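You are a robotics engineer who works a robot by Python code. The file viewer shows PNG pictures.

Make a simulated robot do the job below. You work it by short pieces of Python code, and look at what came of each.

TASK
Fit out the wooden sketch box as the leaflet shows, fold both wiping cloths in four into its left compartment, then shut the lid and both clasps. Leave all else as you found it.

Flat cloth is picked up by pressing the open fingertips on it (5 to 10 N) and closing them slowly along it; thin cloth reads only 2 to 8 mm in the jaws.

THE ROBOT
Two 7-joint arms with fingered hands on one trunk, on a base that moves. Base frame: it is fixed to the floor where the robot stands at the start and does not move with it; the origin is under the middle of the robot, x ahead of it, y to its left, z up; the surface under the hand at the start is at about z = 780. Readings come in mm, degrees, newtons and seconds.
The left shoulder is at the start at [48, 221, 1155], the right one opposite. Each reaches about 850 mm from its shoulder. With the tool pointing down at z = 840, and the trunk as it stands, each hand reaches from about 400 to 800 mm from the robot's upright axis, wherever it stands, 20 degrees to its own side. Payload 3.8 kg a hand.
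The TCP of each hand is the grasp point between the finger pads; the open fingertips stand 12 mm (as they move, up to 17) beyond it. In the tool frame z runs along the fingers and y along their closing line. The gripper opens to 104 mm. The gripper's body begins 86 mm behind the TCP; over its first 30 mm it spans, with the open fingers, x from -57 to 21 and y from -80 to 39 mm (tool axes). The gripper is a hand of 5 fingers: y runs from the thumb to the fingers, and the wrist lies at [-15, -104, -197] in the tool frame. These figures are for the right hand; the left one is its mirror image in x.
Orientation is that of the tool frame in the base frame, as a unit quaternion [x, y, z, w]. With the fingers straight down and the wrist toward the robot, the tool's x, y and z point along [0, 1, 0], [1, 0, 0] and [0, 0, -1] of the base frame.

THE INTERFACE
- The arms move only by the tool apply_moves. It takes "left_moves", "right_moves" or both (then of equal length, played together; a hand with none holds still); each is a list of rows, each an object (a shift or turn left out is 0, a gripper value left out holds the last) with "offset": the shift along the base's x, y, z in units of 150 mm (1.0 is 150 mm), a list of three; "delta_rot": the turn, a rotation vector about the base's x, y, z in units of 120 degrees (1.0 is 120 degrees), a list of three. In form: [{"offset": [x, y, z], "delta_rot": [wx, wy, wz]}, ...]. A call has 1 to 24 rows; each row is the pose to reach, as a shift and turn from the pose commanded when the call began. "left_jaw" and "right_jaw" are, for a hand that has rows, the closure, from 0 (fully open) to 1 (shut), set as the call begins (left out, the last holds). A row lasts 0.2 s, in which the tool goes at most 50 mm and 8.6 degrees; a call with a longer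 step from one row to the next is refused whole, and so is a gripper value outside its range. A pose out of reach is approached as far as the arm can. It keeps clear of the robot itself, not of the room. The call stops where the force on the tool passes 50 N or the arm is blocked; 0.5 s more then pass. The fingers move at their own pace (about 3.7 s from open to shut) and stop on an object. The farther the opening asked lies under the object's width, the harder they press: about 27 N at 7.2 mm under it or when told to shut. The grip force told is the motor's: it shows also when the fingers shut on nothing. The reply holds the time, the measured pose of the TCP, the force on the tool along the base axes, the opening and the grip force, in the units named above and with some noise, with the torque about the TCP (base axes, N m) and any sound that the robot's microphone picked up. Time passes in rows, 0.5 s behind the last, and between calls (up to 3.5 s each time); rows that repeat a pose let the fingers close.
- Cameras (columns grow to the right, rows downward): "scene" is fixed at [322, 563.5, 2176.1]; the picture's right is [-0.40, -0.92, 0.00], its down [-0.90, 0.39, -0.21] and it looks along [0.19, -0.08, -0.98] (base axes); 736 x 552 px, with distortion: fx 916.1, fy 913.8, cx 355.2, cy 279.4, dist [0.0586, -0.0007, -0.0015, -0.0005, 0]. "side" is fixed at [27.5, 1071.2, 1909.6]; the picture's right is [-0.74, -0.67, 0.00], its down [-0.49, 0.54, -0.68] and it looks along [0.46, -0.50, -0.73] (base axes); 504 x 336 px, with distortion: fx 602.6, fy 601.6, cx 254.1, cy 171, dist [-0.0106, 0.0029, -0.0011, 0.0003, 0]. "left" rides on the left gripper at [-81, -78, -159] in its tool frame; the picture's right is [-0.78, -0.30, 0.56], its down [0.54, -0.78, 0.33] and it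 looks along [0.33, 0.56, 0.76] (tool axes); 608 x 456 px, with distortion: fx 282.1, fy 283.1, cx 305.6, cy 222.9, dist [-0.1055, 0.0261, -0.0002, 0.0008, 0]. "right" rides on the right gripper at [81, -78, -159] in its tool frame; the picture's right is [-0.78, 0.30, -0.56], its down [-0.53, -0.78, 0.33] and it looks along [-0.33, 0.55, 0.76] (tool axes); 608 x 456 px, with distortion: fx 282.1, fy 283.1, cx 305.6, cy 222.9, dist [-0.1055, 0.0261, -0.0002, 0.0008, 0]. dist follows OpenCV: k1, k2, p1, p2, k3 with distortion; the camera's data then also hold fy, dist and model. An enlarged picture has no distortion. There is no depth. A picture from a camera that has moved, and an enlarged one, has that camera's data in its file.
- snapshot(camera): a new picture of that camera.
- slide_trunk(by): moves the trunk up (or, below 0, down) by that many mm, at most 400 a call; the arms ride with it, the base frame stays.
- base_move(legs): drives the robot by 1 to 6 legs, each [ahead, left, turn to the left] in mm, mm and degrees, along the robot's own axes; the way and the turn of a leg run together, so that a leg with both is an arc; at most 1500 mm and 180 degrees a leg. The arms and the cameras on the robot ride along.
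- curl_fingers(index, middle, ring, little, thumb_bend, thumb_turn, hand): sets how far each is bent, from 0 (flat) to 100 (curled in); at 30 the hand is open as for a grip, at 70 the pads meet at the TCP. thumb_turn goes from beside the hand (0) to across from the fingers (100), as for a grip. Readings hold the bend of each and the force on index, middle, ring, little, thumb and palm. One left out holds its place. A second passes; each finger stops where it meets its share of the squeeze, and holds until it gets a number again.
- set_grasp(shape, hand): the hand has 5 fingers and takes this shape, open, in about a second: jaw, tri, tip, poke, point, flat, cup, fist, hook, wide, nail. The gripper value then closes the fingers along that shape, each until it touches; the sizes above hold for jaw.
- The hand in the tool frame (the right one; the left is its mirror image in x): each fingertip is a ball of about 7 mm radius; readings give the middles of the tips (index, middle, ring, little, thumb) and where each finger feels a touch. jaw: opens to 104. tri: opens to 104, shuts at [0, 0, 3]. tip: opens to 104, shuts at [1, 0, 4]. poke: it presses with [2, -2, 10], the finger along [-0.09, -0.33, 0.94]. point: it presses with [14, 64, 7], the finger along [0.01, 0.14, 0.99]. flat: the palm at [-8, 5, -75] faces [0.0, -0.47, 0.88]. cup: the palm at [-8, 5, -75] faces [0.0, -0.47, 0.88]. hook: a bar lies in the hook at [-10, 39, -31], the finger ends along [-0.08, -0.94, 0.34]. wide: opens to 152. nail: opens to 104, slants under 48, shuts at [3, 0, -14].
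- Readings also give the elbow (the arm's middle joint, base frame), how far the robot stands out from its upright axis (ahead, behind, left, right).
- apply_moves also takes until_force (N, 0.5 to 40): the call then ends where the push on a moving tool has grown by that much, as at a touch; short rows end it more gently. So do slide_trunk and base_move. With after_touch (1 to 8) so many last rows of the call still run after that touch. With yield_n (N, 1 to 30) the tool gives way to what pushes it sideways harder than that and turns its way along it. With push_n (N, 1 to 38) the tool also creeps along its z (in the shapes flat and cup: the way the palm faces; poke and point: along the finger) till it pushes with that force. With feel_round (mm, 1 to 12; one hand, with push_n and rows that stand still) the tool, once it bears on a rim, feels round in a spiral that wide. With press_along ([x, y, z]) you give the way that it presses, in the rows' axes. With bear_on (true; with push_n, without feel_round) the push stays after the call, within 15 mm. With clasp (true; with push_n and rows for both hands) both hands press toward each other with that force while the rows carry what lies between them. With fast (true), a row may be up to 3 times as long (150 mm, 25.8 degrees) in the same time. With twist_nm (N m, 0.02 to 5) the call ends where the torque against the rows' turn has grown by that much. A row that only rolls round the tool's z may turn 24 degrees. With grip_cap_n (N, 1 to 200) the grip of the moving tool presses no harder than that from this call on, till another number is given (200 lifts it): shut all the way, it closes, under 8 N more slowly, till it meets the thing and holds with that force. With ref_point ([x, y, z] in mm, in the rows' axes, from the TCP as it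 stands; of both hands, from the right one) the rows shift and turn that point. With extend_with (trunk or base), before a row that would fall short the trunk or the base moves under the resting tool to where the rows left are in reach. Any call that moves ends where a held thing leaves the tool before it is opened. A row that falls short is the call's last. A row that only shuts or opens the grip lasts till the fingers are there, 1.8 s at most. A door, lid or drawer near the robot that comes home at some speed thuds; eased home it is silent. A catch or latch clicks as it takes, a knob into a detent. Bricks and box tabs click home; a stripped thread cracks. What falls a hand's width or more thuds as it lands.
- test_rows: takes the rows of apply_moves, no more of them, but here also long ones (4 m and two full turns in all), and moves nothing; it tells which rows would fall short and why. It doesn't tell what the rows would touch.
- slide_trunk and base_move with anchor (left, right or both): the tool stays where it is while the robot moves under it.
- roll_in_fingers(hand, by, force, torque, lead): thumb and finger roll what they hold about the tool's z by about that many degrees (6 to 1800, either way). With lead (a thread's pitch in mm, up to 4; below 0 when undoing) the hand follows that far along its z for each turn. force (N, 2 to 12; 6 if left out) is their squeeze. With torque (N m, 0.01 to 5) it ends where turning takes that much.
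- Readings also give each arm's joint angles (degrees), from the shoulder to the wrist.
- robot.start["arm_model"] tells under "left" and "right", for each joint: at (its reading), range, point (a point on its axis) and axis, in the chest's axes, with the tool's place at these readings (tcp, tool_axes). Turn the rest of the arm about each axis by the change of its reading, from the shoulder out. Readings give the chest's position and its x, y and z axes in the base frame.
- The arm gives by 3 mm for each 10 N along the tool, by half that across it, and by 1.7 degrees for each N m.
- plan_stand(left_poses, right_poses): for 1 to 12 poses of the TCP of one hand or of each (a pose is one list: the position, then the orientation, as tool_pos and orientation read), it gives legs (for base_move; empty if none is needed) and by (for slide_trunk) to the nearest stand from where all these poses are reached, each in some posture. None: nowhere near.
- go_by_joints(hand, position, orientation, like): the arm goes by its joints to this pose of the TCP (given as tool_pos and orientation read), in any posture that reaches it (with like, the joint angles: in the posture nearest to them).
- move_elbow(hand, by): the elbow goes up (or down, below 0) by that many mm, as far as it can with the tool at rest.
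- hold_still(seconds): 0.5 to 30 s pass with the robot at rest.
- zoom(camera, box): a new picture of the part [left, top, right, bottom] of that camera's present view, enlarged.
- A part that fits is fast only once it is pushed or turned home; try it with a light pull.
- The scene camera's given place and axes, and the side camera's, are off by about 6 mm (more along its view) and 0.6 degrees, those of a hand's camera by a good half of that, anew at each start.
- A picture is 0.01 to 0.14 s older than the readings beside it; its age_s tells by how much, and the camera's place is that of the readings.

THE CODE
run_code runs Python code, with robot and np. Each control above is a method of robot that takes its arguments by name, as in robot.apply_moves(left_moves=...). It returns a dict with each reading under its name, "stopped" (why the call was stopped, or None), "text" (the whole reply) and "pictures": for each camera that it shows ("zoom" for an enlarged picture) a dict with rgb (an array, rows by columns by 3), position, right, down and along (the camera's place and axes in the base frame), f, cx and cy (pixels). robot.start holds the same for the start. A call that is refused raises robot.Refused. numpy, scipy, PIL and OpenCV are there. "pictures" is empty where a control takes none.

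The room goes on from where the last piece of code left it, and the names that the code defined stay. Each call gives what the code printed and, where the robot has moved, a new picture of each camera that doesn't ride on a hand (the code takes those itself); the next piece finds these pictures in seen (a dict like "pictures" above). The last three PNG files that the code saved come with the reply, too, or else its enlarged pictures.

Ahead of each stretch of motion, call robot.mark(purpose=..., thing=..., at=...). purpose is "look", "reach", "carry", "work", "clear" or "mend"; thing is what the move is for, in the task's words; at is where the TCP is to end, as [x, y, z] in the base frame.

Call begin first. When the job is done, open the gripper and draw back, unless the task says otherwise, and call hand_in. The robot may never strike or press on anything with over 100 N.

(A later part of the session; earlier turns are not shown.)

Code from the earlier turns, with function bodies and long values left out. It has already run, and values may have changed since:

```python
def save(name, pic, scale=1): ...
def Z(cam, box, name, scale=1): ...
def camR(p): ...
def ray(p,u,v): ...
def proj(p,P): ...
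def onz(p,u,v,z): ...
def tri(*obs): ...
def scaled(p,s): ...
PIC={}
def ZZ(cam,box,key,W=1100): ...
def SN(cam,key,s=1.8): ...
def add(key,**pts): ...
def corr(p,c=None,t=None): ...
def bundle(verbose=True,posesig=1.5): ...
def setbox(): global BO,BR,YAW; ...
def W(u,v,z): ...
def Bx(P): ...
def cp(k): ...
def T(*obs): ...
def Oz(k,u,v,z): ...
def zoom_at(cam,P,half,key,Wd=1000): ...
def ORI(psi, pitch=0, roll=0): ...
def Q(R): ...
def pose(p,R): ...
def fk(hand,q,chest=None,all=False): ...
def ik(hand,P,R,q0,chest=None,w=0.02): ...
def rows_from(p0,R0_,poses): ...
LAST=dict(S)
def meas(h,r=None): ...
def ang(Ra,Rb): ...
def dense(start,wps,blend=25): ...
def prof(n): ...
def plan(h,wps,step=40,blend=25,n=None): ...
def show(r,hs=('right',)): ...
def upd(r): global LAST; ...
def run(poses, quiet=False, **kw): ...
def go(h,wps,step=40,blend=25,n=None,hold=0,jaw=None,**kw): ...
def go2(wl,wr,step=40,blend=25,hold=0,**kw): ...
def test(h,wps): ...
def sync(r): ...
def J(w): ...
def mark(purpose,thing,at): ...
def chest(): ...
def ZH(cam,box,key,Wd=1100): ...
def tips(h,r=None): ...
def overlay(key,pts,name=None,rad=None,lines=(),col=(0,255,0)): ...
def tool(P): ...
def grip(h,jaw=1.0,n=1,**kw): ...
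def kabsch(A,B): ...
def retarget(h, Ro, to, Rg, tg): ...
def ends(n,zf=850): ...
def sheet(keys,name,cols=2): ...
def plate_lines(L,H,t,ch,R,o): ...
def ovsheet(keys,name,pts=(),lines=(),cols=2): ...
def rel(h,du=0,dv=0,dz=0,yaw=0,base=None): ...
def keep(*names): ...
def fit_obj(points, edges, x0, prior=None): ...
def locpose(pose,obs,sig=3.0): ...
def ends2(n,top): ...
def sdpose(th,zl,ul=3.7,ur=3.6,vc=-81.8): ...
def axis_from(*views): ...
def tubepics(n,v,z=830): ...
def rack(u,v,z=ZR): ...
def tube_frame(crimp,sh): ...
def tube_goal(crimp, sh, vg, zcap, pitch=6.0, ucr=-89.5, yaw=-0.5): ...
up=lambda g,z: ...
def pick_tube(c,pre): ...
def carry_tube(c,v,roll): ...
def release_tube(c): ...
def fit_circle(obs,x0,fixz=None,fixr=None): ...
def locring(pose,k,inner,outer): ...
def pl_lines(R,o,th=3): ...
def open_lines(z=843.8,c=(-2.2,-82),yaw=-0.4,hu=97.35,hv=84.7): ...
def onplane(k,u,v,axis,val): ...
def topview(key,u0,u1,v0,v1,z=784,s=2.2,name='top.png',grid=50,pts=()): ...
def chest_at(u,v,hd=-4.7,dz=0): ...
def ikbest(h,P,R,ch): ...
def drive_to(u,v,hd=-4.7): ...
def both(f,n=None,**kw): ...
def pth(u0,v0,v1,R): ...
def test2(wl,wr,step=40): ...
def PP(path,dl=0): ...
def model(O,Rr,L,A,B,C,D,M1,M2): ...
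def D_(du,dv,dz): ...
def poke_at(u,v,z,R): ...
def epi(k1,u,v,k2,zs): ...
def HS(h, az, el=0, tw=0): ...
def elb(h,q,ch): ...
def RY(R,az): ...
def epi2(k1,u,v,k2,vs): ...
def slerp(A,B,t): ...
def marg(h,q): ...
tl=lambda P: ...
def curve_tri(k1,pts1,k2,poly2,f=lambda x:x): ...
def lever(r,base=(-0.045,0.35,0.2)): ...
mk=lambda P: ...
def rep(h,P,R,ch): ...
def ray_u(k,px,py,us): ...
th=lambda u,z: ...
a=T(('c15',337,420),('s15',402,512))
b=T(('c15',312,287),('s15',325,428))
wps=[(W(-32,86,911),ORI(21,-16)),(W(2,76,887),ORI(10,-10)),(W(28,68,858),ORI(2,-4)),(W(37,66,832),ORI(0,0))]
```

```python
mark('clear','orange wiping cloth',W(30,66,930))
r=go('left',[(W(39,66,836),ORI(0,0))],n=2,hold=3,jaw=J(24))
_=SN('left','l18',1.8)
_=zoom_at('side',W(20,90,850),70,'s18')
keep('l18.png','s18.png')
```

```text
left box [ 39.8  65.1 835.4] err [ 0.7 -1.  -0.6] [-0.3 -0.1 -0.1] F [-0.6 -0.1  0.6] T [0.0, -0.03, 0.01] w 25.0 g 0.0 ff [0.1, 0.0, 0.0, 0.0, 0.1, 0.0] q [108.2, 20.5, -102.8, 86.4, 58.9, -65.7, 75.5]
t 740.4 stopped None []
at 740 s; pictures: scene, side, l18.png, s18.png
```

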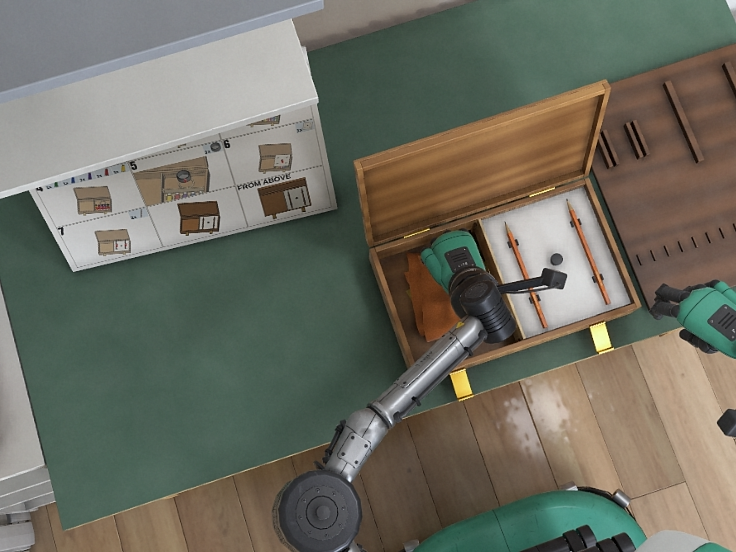

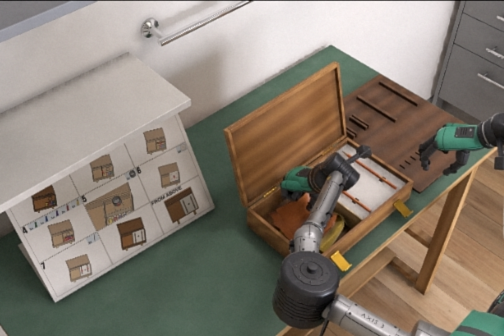

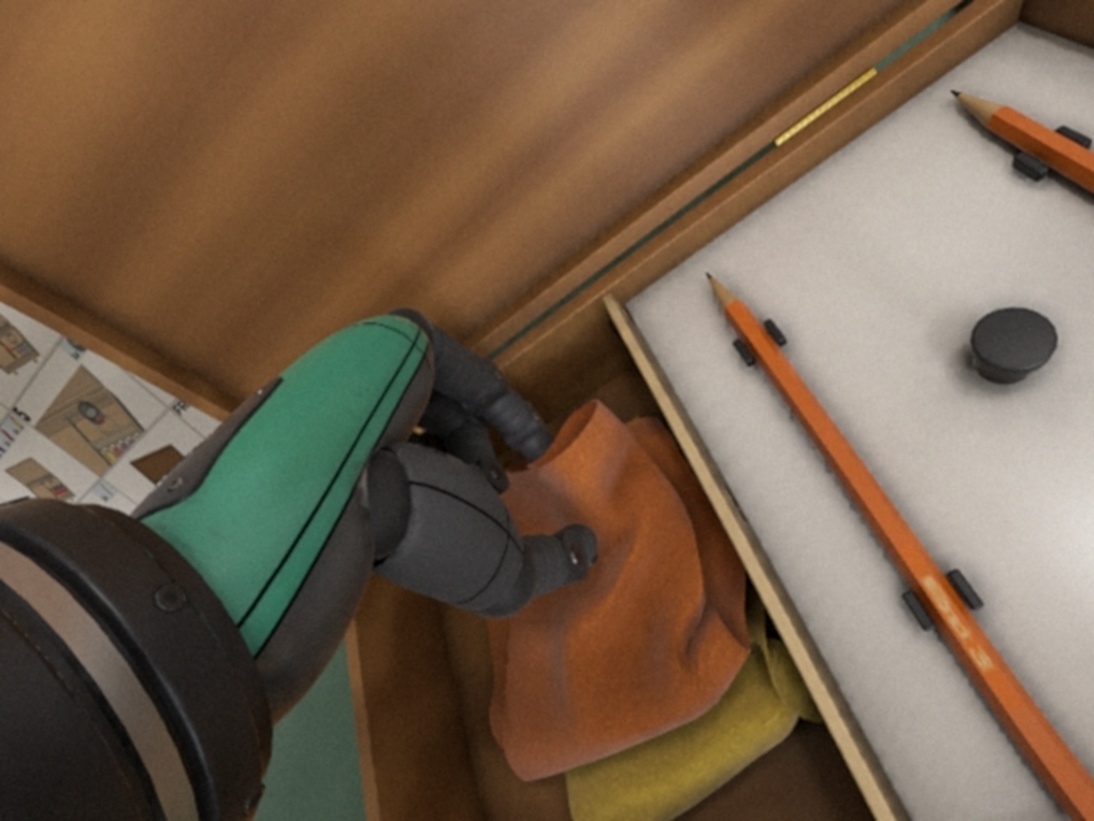

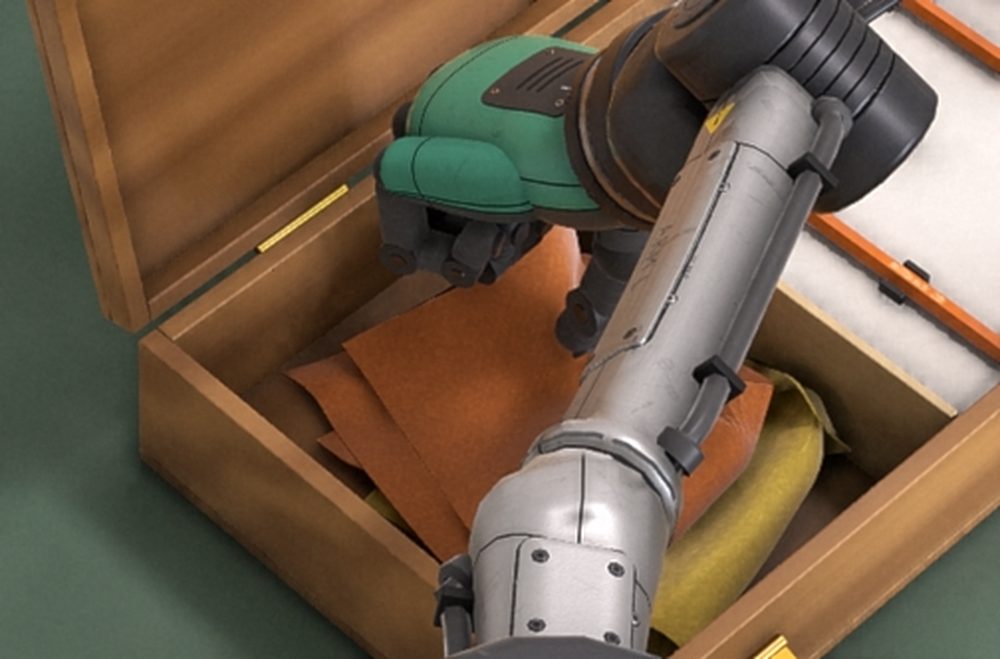

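```python
mark('clear','orange wiping cloth',W(25,55,985))
r=go('left',[(W(42,66,868),ORI(0,-3)),(W(25,55,985),ORI(0,-14))],step=22,blend=15,jaw=J(46))
_=SN('left','l19',1.8)
_=zoom_at('side',W(10,90,820),70,'s19')
_=zoom_at('scene',W(10,90,820),100,'c19')
keep('l19.png','s19.png','c19.png')
```

```text
left box [ 25.   54.3 985.1] err [-0.  -0.7  0.1] [ 0.4  0.1 -0.2] F [-0.5 -0.2  0.3] T [0.0, -0.03, 0.02] w 45.6 g 0.0 ff [0.0, 0.1, 0.0, 0.1, 0.0, 0.0] q [122.6, 23.5, -98.3, 98.2, 57.3, -74.7, 80.6]
t 742.7 stopped None []
at 743 s; pictures: scene, side, l19.png, s19.png, c19.png
```

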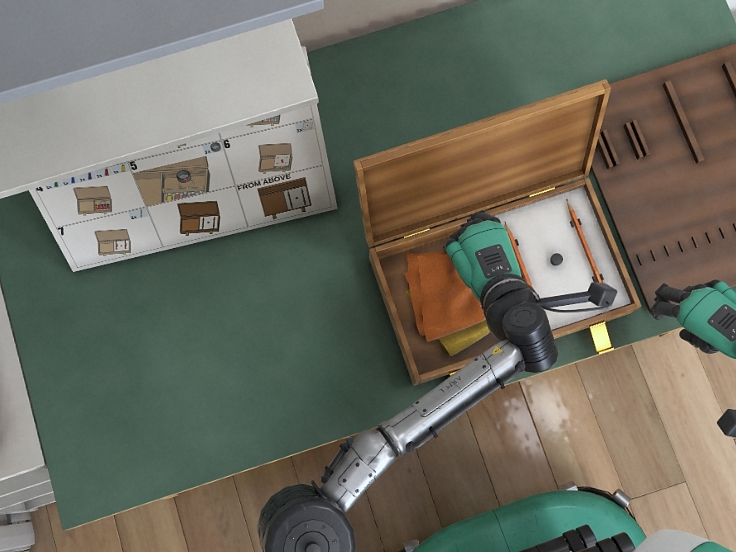

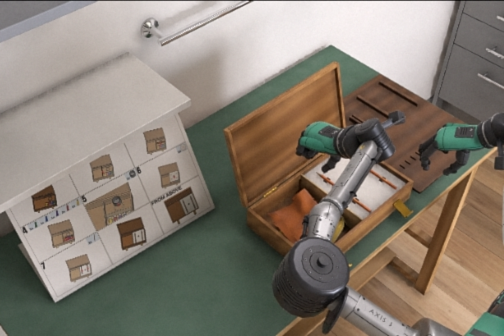

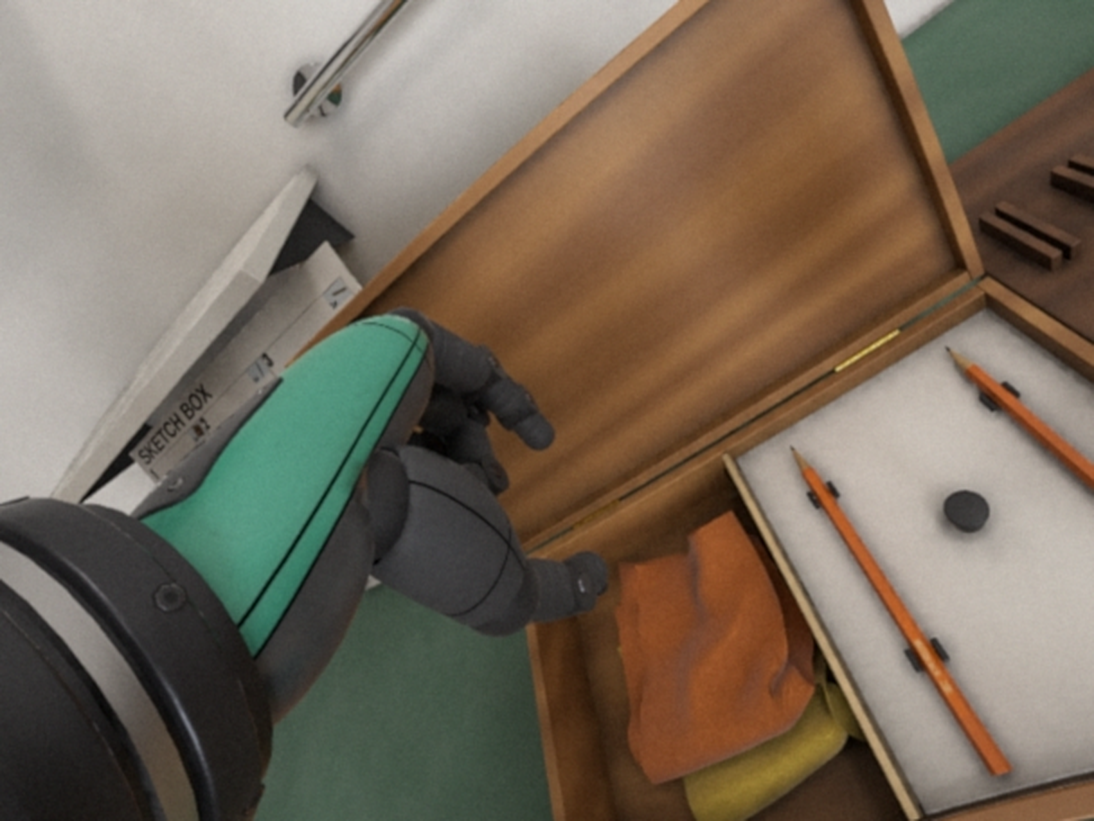

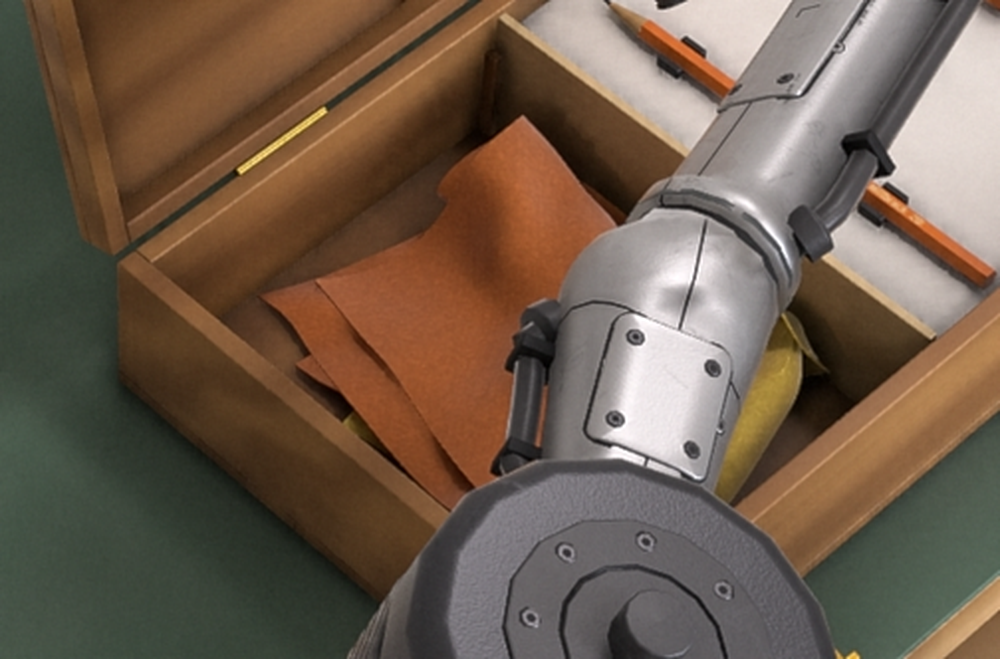

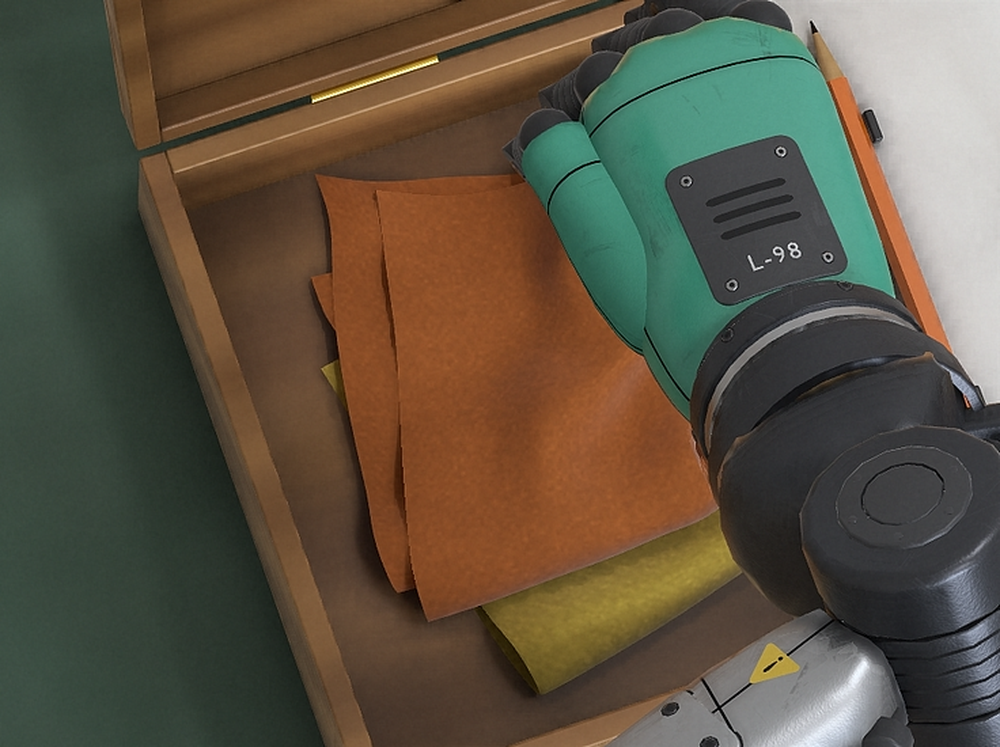

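```python
print('crease top',T(('s19',524,116),('l19',732,511)))
print('tube left',T(('s19',438,192),('l19',689,538)))
print('outer',T(('c19',316,175),('s19',261,296)),'inner',T(('c19',376,191),('s19',316,281)))
_=ZH('left',[330,270,490,456],'l19_z',900)
keep('l19_z.png')
```

```text
crease top (array([ 67.2,  21.7, 829.5]), [2.2, 2.2])
tube left (array([ 72.2,  57.8, 814.9]), [2.4, 2.4])
outer (array([ 93.4, 119.2, 789.4]), [0.6, 0.6]) inner (array([ 81.6, 104.2, 795.2]), [0.2, 0.2])
at 743 s; pictures: l19_z.png
```

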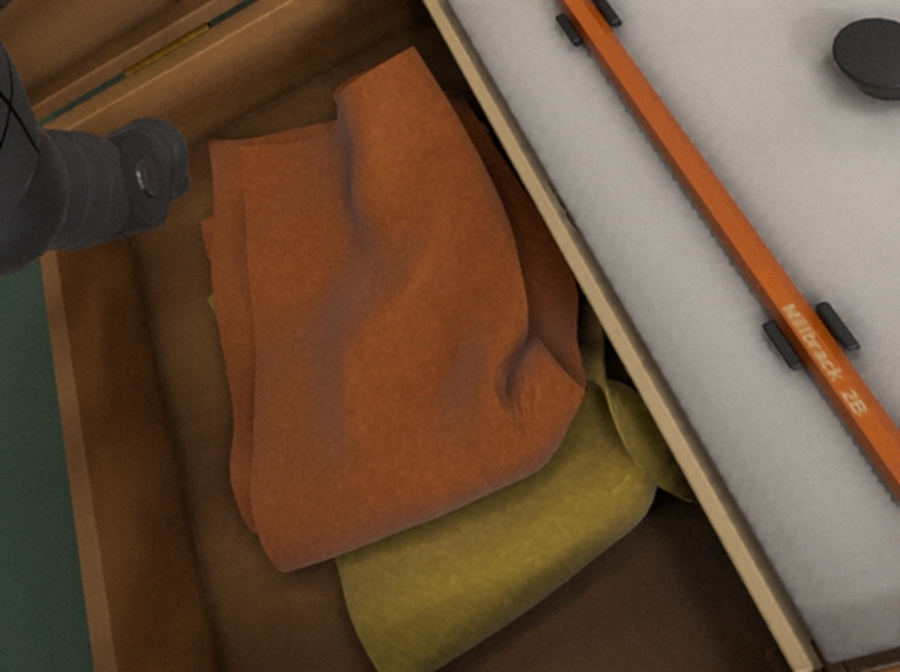

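```python
_=SN('right','r20',1.8)
_=zoom_at('scene',W(-125,-100,830),36,'c20')
_=zoom_at('side',W(-125,-100,830),26,'s20')
keep('r20.png','c20.png','s20.png')
```

```text
at 743 s; pictures: r20.png, c20.png, s20.png
```

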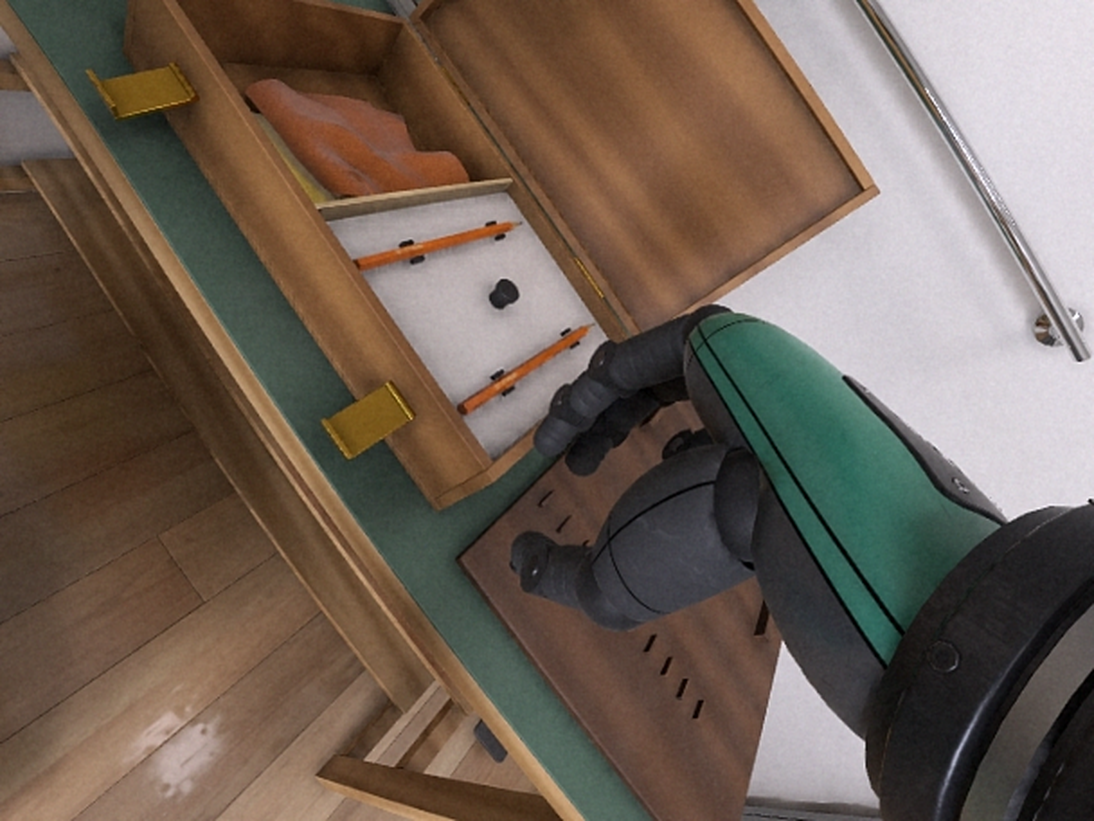

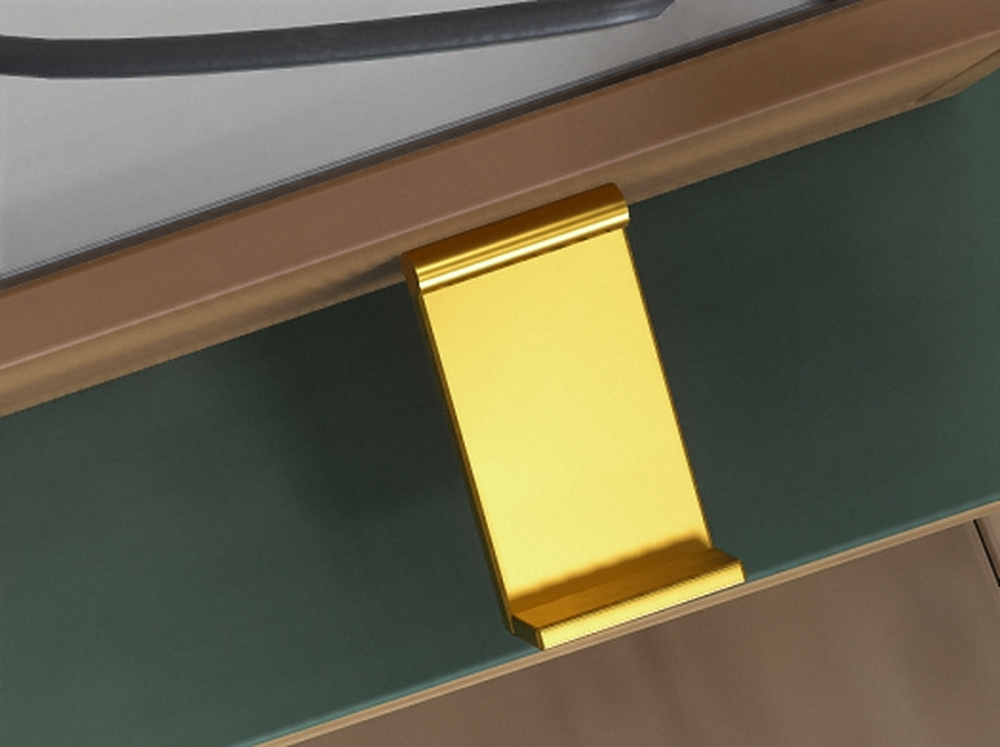

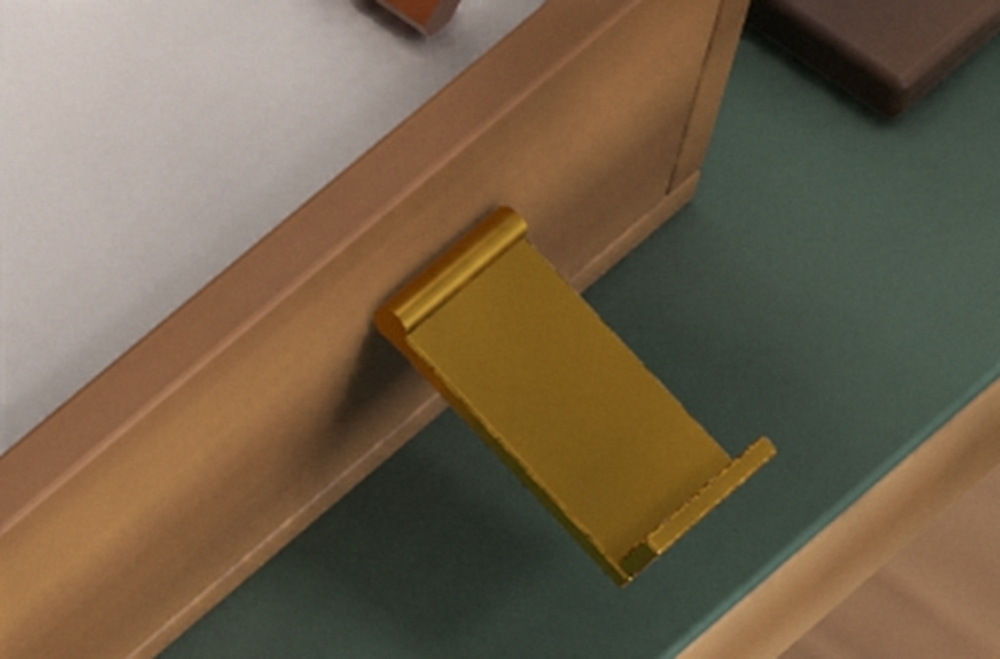

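```python
print('hinge L',T(('c20',409,273),('s20',388,322)))
print('hinge R',T(('c20',620,205),('s20',511,223)))
print('end bottom L',T(('c20',511,633),('s20',625,586)))
print('hook top L',T(('c20',545,651),('s20',660,553)),'R',T(('c20',746,582),('s20',776,451)))
print('hook inner top R',T(('c20',741,562),('s20',764,436)))
_=ZH('right',[160,195,250,265],'r20_a',1000)
_=ZH('right',[35,20,125,85],'r20_b',1000)
keep('r20_a.png','r20_b.png')
```

```text
hinge L (array([-110. ,  -96.9,  822.3]), [0.1, 0.1])
hinge R (array([-110.4, -121.3,  821.6]), [0.0, 0.0])
end bottom L (array([-149. ,  -97.5,  805.5]), [0.2, 0.2])
hook top L (array([-152.3,  -97.4,  814.9]), [0.0, 0.0]) R (array([-152.4, -120.6,  815. ]), [0.1, 0.1])
hook inner top R (array([-150.3, -120.7,  816. ]), [0.1, 0.1])
at 743 s; pictures: r20_a.png, r20_b.png
```

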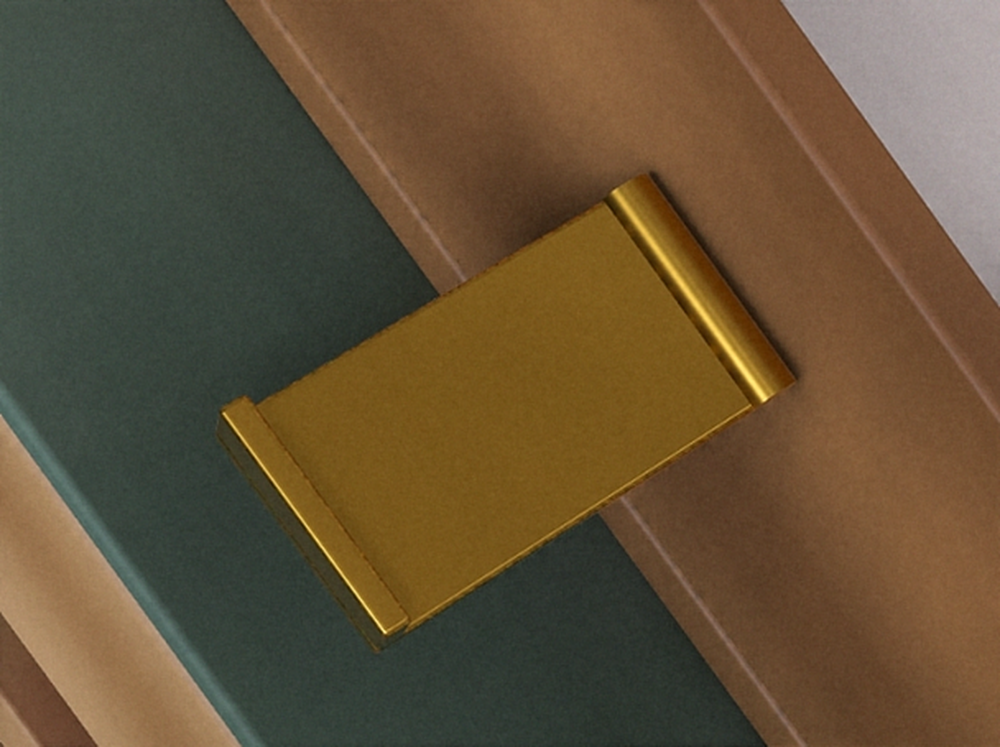

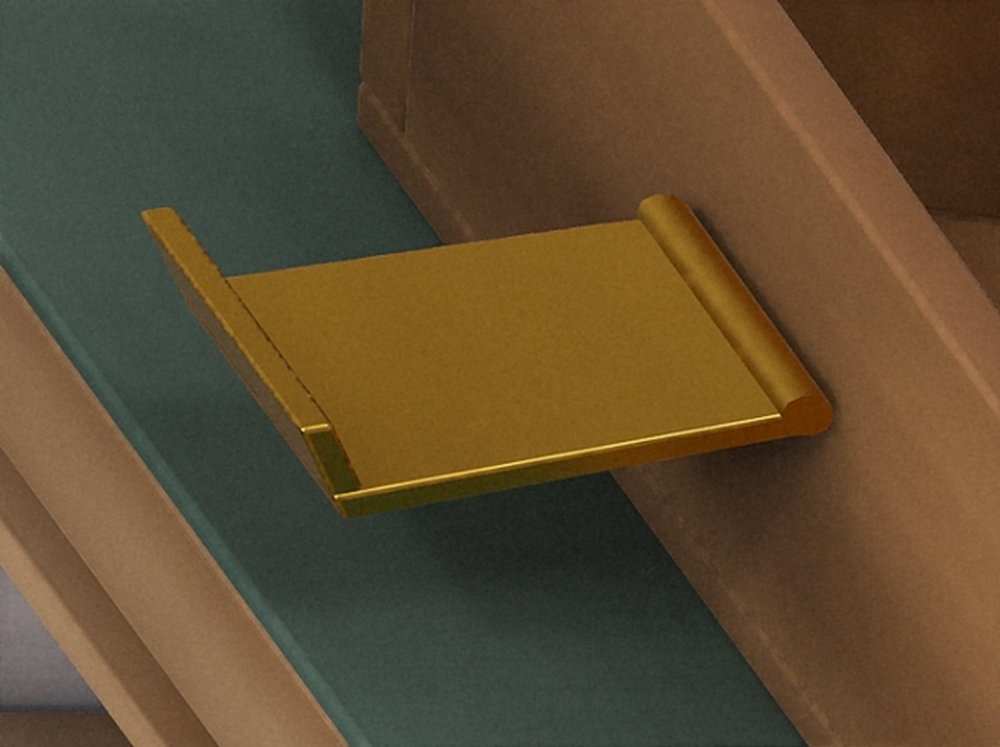

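```python
_=zoom_at('scene',W(165,175,1040),30,'c21',700)
_=zoom_at('side',W(165,175,1040),22,'s21',700)
_=zoom_at('scene',W(165,-175,1040),30,'c22',700)
_=zoom_at('side',W(165,-175,1040),22,'s22',700)
from PIL import Image
a=np.hstack([PIC['c21']['rgb'][:466],PIC['s21']['rgb'][:466]]); b=np.hstack([PIC['c22']['rgb'][:466],PIC['s22']['rgb'][:466]])
Image.fromarray(a).save('a.png'); Image.fromarray(b).save('b.png'); keep('a.png','b.png')
print(PIC['c21']['rgb'].shape,PIC['s21']['rgb'].shape)
```

```text
Traceback (most recent call last):
  File "code365", line 6, in <module>
    a=np.hstack([PIC['c21']['rgb'][:466],PIC['s21']['rgb'][:466]]); b=np.hstack([PIC['c22']['rgb'][:466],PIC['s22']['rgb'][:466]])
ValueError: all the input array dimensions except for the concatenation axis must match exactly, but along dimension 0, the array at index 0 has size 466 and the array at index 1 has size 461
at 743 s; pictures: s21.png, c22.png, s22.png
```

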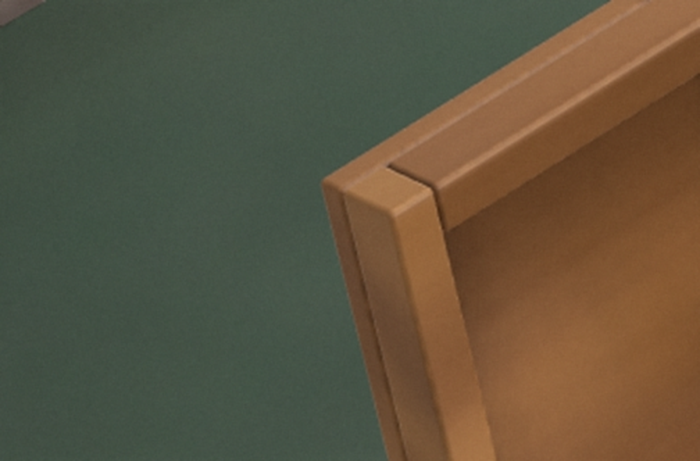

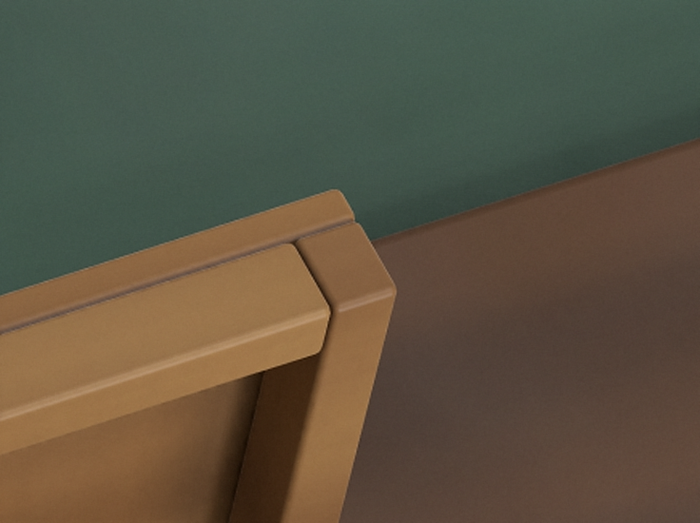

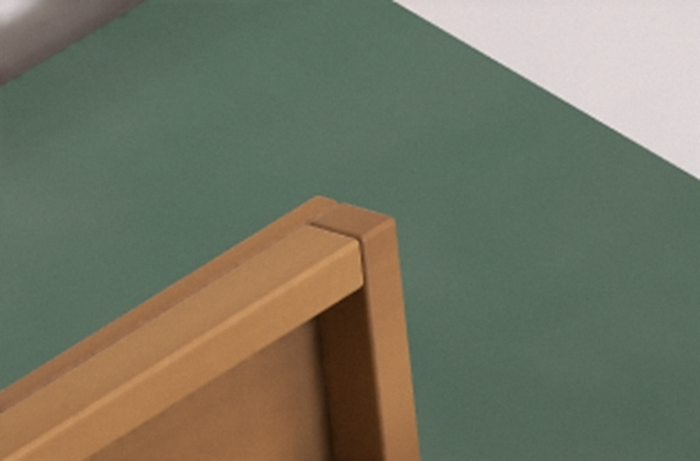

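View /tmp/c21.png

```text
The path /tmp/c21.png does not exist. Please provide a valid path.
```

```python
print('R inner',T(('c22',396,292),('s22',396,219)),'R outer',T(('c22',339,189),('s22',320,196)))
_=zoom_at('scene',W(105,100,845),30,'c23',800)
_=zoom_at('side',W(105,100,845),22,'s23',800)
save('c21b.png',PIC['c21']); keep('c21b.png','c23.png','s23.png')
```

```text
R inner (array([ 157.9, -175.4, 1047.6]), [0.3, 0.3]) R outer (array([ 172.8, -175.7, 1043.6]), [0.4, 0.4])
at 743 s; pictures: c23.png, s23.png, c21b.png
```

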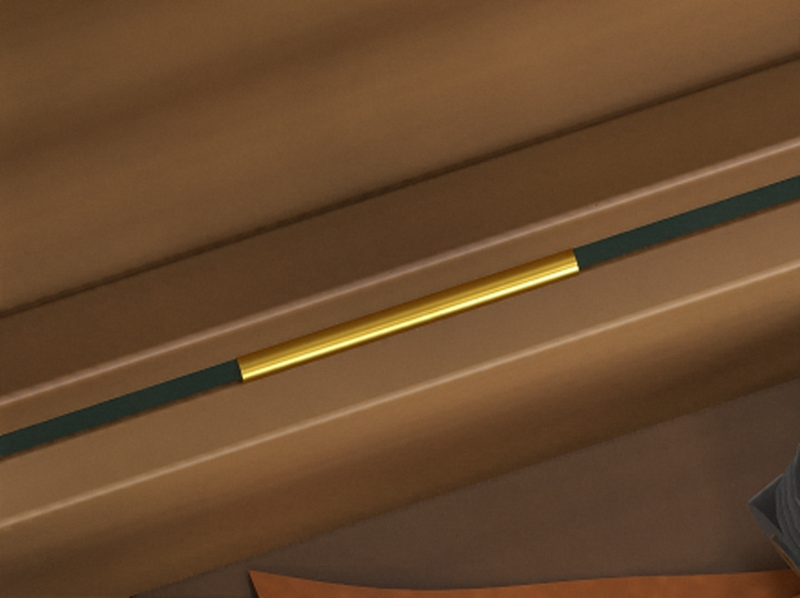

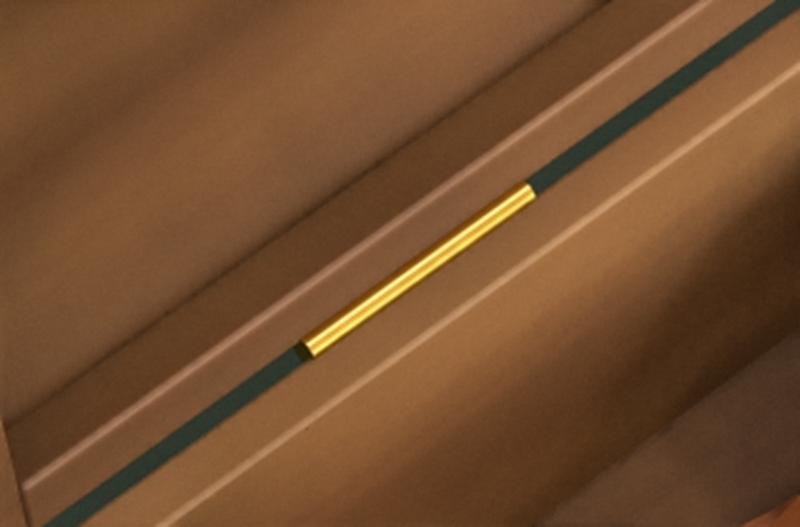

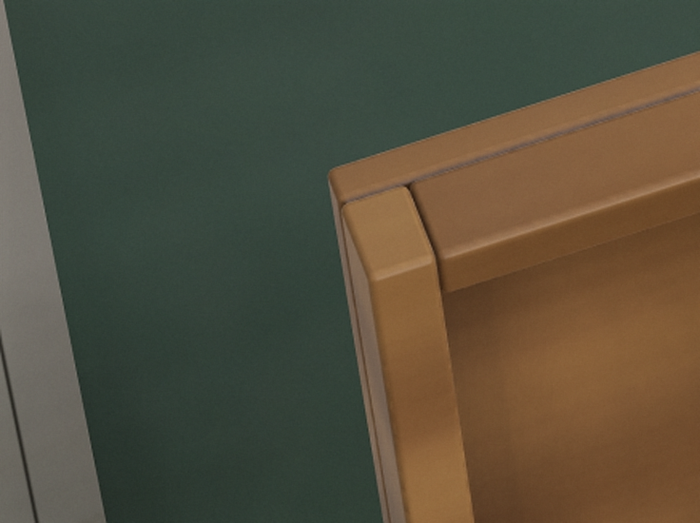

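```python
print('L inner',T(('c21',373,279),('s21',393,213)),'L outer',T(('c21',329,173),('s21',323,182)))
print('hinge',T(('c23',239,371),('s23',305,350)),T(('c23',576,258),('s23',531,190)))
# left clasp from right-hand picture + left-hand picture l16
print('Lclasp hook top outer R',T(('r20_b',303,431),('l16',592,795)), 'L',T(('r20_b',142,212),('l16',545,778)))
print('Lclasp hinge',T(('r20_b',808,416),('l16',605,692)),T(('r20_b',660,212),('l16',558,686)))
print('via z',Oz('r20_b',303,431,815),Oz('r20_b',142,212,815),Oz('r20_b',808,416,822))
print('Rclasp via r20',Oz('r20_a',220,412,815),Oz('r20_a',385,632,815),T(('r20_a',220,412),('c20',545,651),('s20',660,553)),T(('r20_a',385,632),('c20',746,582),('s20',776,451)))
print(LAST['text'][:3000])
```

```text
L inner (array([ 160.2,  173.8, 1047.5]), [0.2, 0.2]) L outer (array([ 174.7,  173.9, 1043.5]), [0.3, 0.3])
hinge (array([104.2, 120. , 845.1]), [0.1, 0.1]) (array([104.2,  79.4, 844.7]), [0.3, 0.3])
Lclasp hook top outer R (array([-146.8,   98.3,  817.2]), [0.9, 0.9]) L (array([-146.6,  122.8,  816.9]), [0.3, 0.3])
Lclasp hinge (array([-104.8,   99.6,  823. ]), [0.2, 0.2]) (array([-106.9,  122.4,  825.6]), [1.3, 1.3])
via z [-145.9  101.5  815. ] [-145.6  125.2  815. ] [-104.   100.4  822. ]
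Rclasp via r20 [-148.7  -96.3  815. ] [-148.8 -119.4  815. ] (array([-152. ,  -96.5,  817.5]), [1.7, 0.4, 1.4]) (array([-152.2, -119.5,  817.9]), [1.6, 0.4, 1.4])
clock: 742.7
left_tool_pos: [539.0, 312.0, 985.1]
left_orientation: [0.731, 0.671, 0.084, 0.087]
left_wrist_force: [-0.5, -0.2, 0.3]
left_ft_torque: [0.0, -0.03, 0.02]
left_width: 45.6
left_gripper_force: 0.0
left_shape: tip
left_bend: [52.0, 93.0, 95.0, 96.0, 52.0, 100.0]
left_finger forces: [0.0, 0.1, 0.0, 0.1, 0.0, 0.0]
left_fingertips: [[0.3, 30.3, 4.0], [8.5, -4.5, -46.9], [24.9, -6.6, -56.6], [36.3, -8.7, -62.3], [0.7, -30.9, 3.5]]
left_joint angles: [122.6, 23.5, -98.3, 98.2, 57.3, -74.7, 80.6]
left_elbow: [290.9, 651.8, 1159.0]
right_tool_pos: [346.1, 91.8, 915.4]
right_orientation: [0.569, 0.818, 0.046, 0.073]
right_wrist_force: [-0.2, -0.3, -0.3]
right_ft_torque: [0.03, -0.05, 0.01]
right_width: 32.0
right_gripper_force: 0.0
right_shape: tri
right_bend: [59.0, 58.0, 95.0, 96.0, 57.0, 100.0]
right_finger forces: [0.0, 0.1, 0.1, 0.1, 0.1, 0.1]
right_fingertips: [[8.0, 22.1, 4.2], [-8.7, 22.4, 4.5], [-24.3, -7.3, -55.9], [-35.9, -8.2, -61.6], [-0.2, -23.7, 3.2]]
right_joint angles: [23.7, 19.8, 16.2, 143.5, -137.6, 108.2, 172.5]
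right_elbow: [58.0, 28.0, 808.9]
left joints allow a turn about the tool's z of: [140.0, -110.0]
trunk travel left (down, up): [-159.0, 298.0]
robot x, y, heading: [-71.1, 368.5, -3.8]
stands out: [650.0, 380.0, 370.0, 390.0]
chest position: [-34.4, 363.2, 1080.2]
chest axes: [[0.9705, -0.0682, -0.2313], [0.0701, 0.9975, 0.0001], [0.2308, -0.0163, 0.9729]]
at 743 s; pictures: none, as the robot has not moved
```

```python
HU,HZ=104.2,845.0
def lidpt(phi,a,b,v):
    c,s=np.cos(np.radians(phi)),np.sin(np.radians(phi))
    return W(HU-a*c+b*s,v,HZ+a*s+b*c)
def at_thumb(Pt,R,w):   # TCP pose that puts the thumb-tip centre at Pt
    return (Pt-R@np.array([0,-(w+15.5)/2,3.2]),R)
PH=[105,90,70,50,30,10]; PP=[-20,-22,-30,-40,-50,-58]; AA=[174,183,192,198,202,204]
def lidpose(phi,v=45,w=29,psi=0):
    p=np.interp(phi,PH[::-1],PP[::-1]); a=np.interp(phi,PH[::-1],AA[::-1])
    return at_thumb(lidpt(phi,a,-9,v),ORI(psi,p),w)
arc=[lidpose(f) for f in (105,90,70,50,30,10)]
for P,R in arc: print(Bx(P))
G=arc[0]
app=[(W(70,50,1075),ORI(0,-20)),(W(160,45,1088),ORI(0,-20)),G]
q=np.array(LAST['left_joint angles'])
for P,R in app+arc[1:]:
    q,e=ik('left',P,R,q,chest()); print(q.round(0),round(e,1))
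test('left',app+arc[1:])
```

```text
[ 160.4   45.  1026. ]
[ 114.6   45.  1039.3]
[  47.7   45.  1036.2]
[ -15.    45.  1007.6]
[-63.4  45.  957.3]
[-89.2  45.  892.1]
[127.  19. -95.  86.  59. -73.  72.] 0.0
[123.   6. -94.  54.  62. -63.  56.] 0.0
[119.   9. -97.  61.  57. -61.  63.] 0.0
[122.  15. -97.  78.  54. -66.  72.] 0.0
[124.  23. -98. 101.  41. -75.  88.] 0.0
[ 122.   25. -103.  119.   26.  -87.  102.] 0.0
[ 118.   21. -113.  128.    8. -101.  114.] 0.0
[ 110.   13. -126.  125.   -7. -113.  122.] 0.0
every row is in reach
left fingertips at the last pose, as now bent (base frame): [[444.0, 309.0, 915.0], [384.0, 323.0, 913.0], [376.0, 340.0, 916.0], [371.0, 351.0, 918.0], [411.0, 312.0, 864.0]]
at 743 s; pictures: scene, side
```

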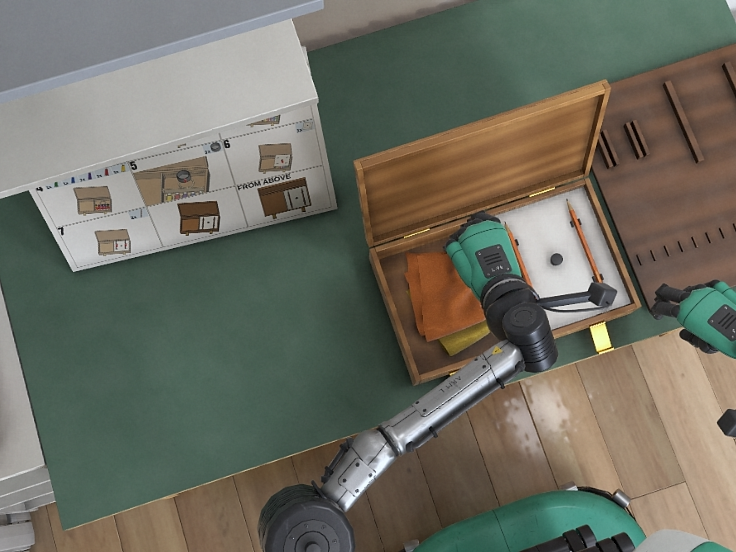

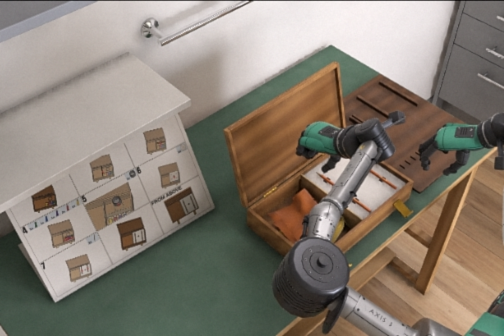

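```python
def lidpose(phi,v=45,w=29):
    p=np.interp(phi,PH[::-1],PP[::-1]); a=np.interp(phi,PH[::-1],AA[::-1]); az=np.interp(phi,[10,70],[-12,0])
    return at_thumb(lidpt(phi,a,-9,v),RY(ORI(0,p),az),w)
G=lidpose(105)
mark('reach','lid of the sketch box',G[0])
r=robot.set_grasp(shape='jaw',hand='left'); upd(r)
r=go('left',[(W(62,50,1075),ORI(0,-18)),(W(150,45,1086),ORI(0,-20)),(W(170,45,1068),ORI(0,-20))],step=24,blend=25,jaw=J(44))
print(np.array([Bx(t) for t in tips('left')]))
_=SN('left','l24',1.8)
_=zoom_at('side',W(165,45,1050),40,'s24')
keep('l24.png','s24.png')
```

```text
left box [ 170.2   44.  1068.3] err [ 0.1 -1.   0.3] [ 0.1  0.2 -0.2] F [-0.6  0.1  0.5] T [-0.03, -0.01, -0.01] w 44.1 g 0.1 ff [0.1, 0.1, 0.1, 0.1, 0.1, 0.0] q [121.1, 4.4, -94.3, 51.8, 61.5, -61.4, 55.5]
t 746.3 stopped None []
[[ 198.6   37.9 1074.5]
 [ 198.4   54.7 1074. ]
 [ 198.6   70.4 1078.7]
 [ 196.1   87.2 1090.4]
 [ 143.6   44.7 1055.6]]
at 746 s; pictures: scene, side, l24.png, s24.png
```

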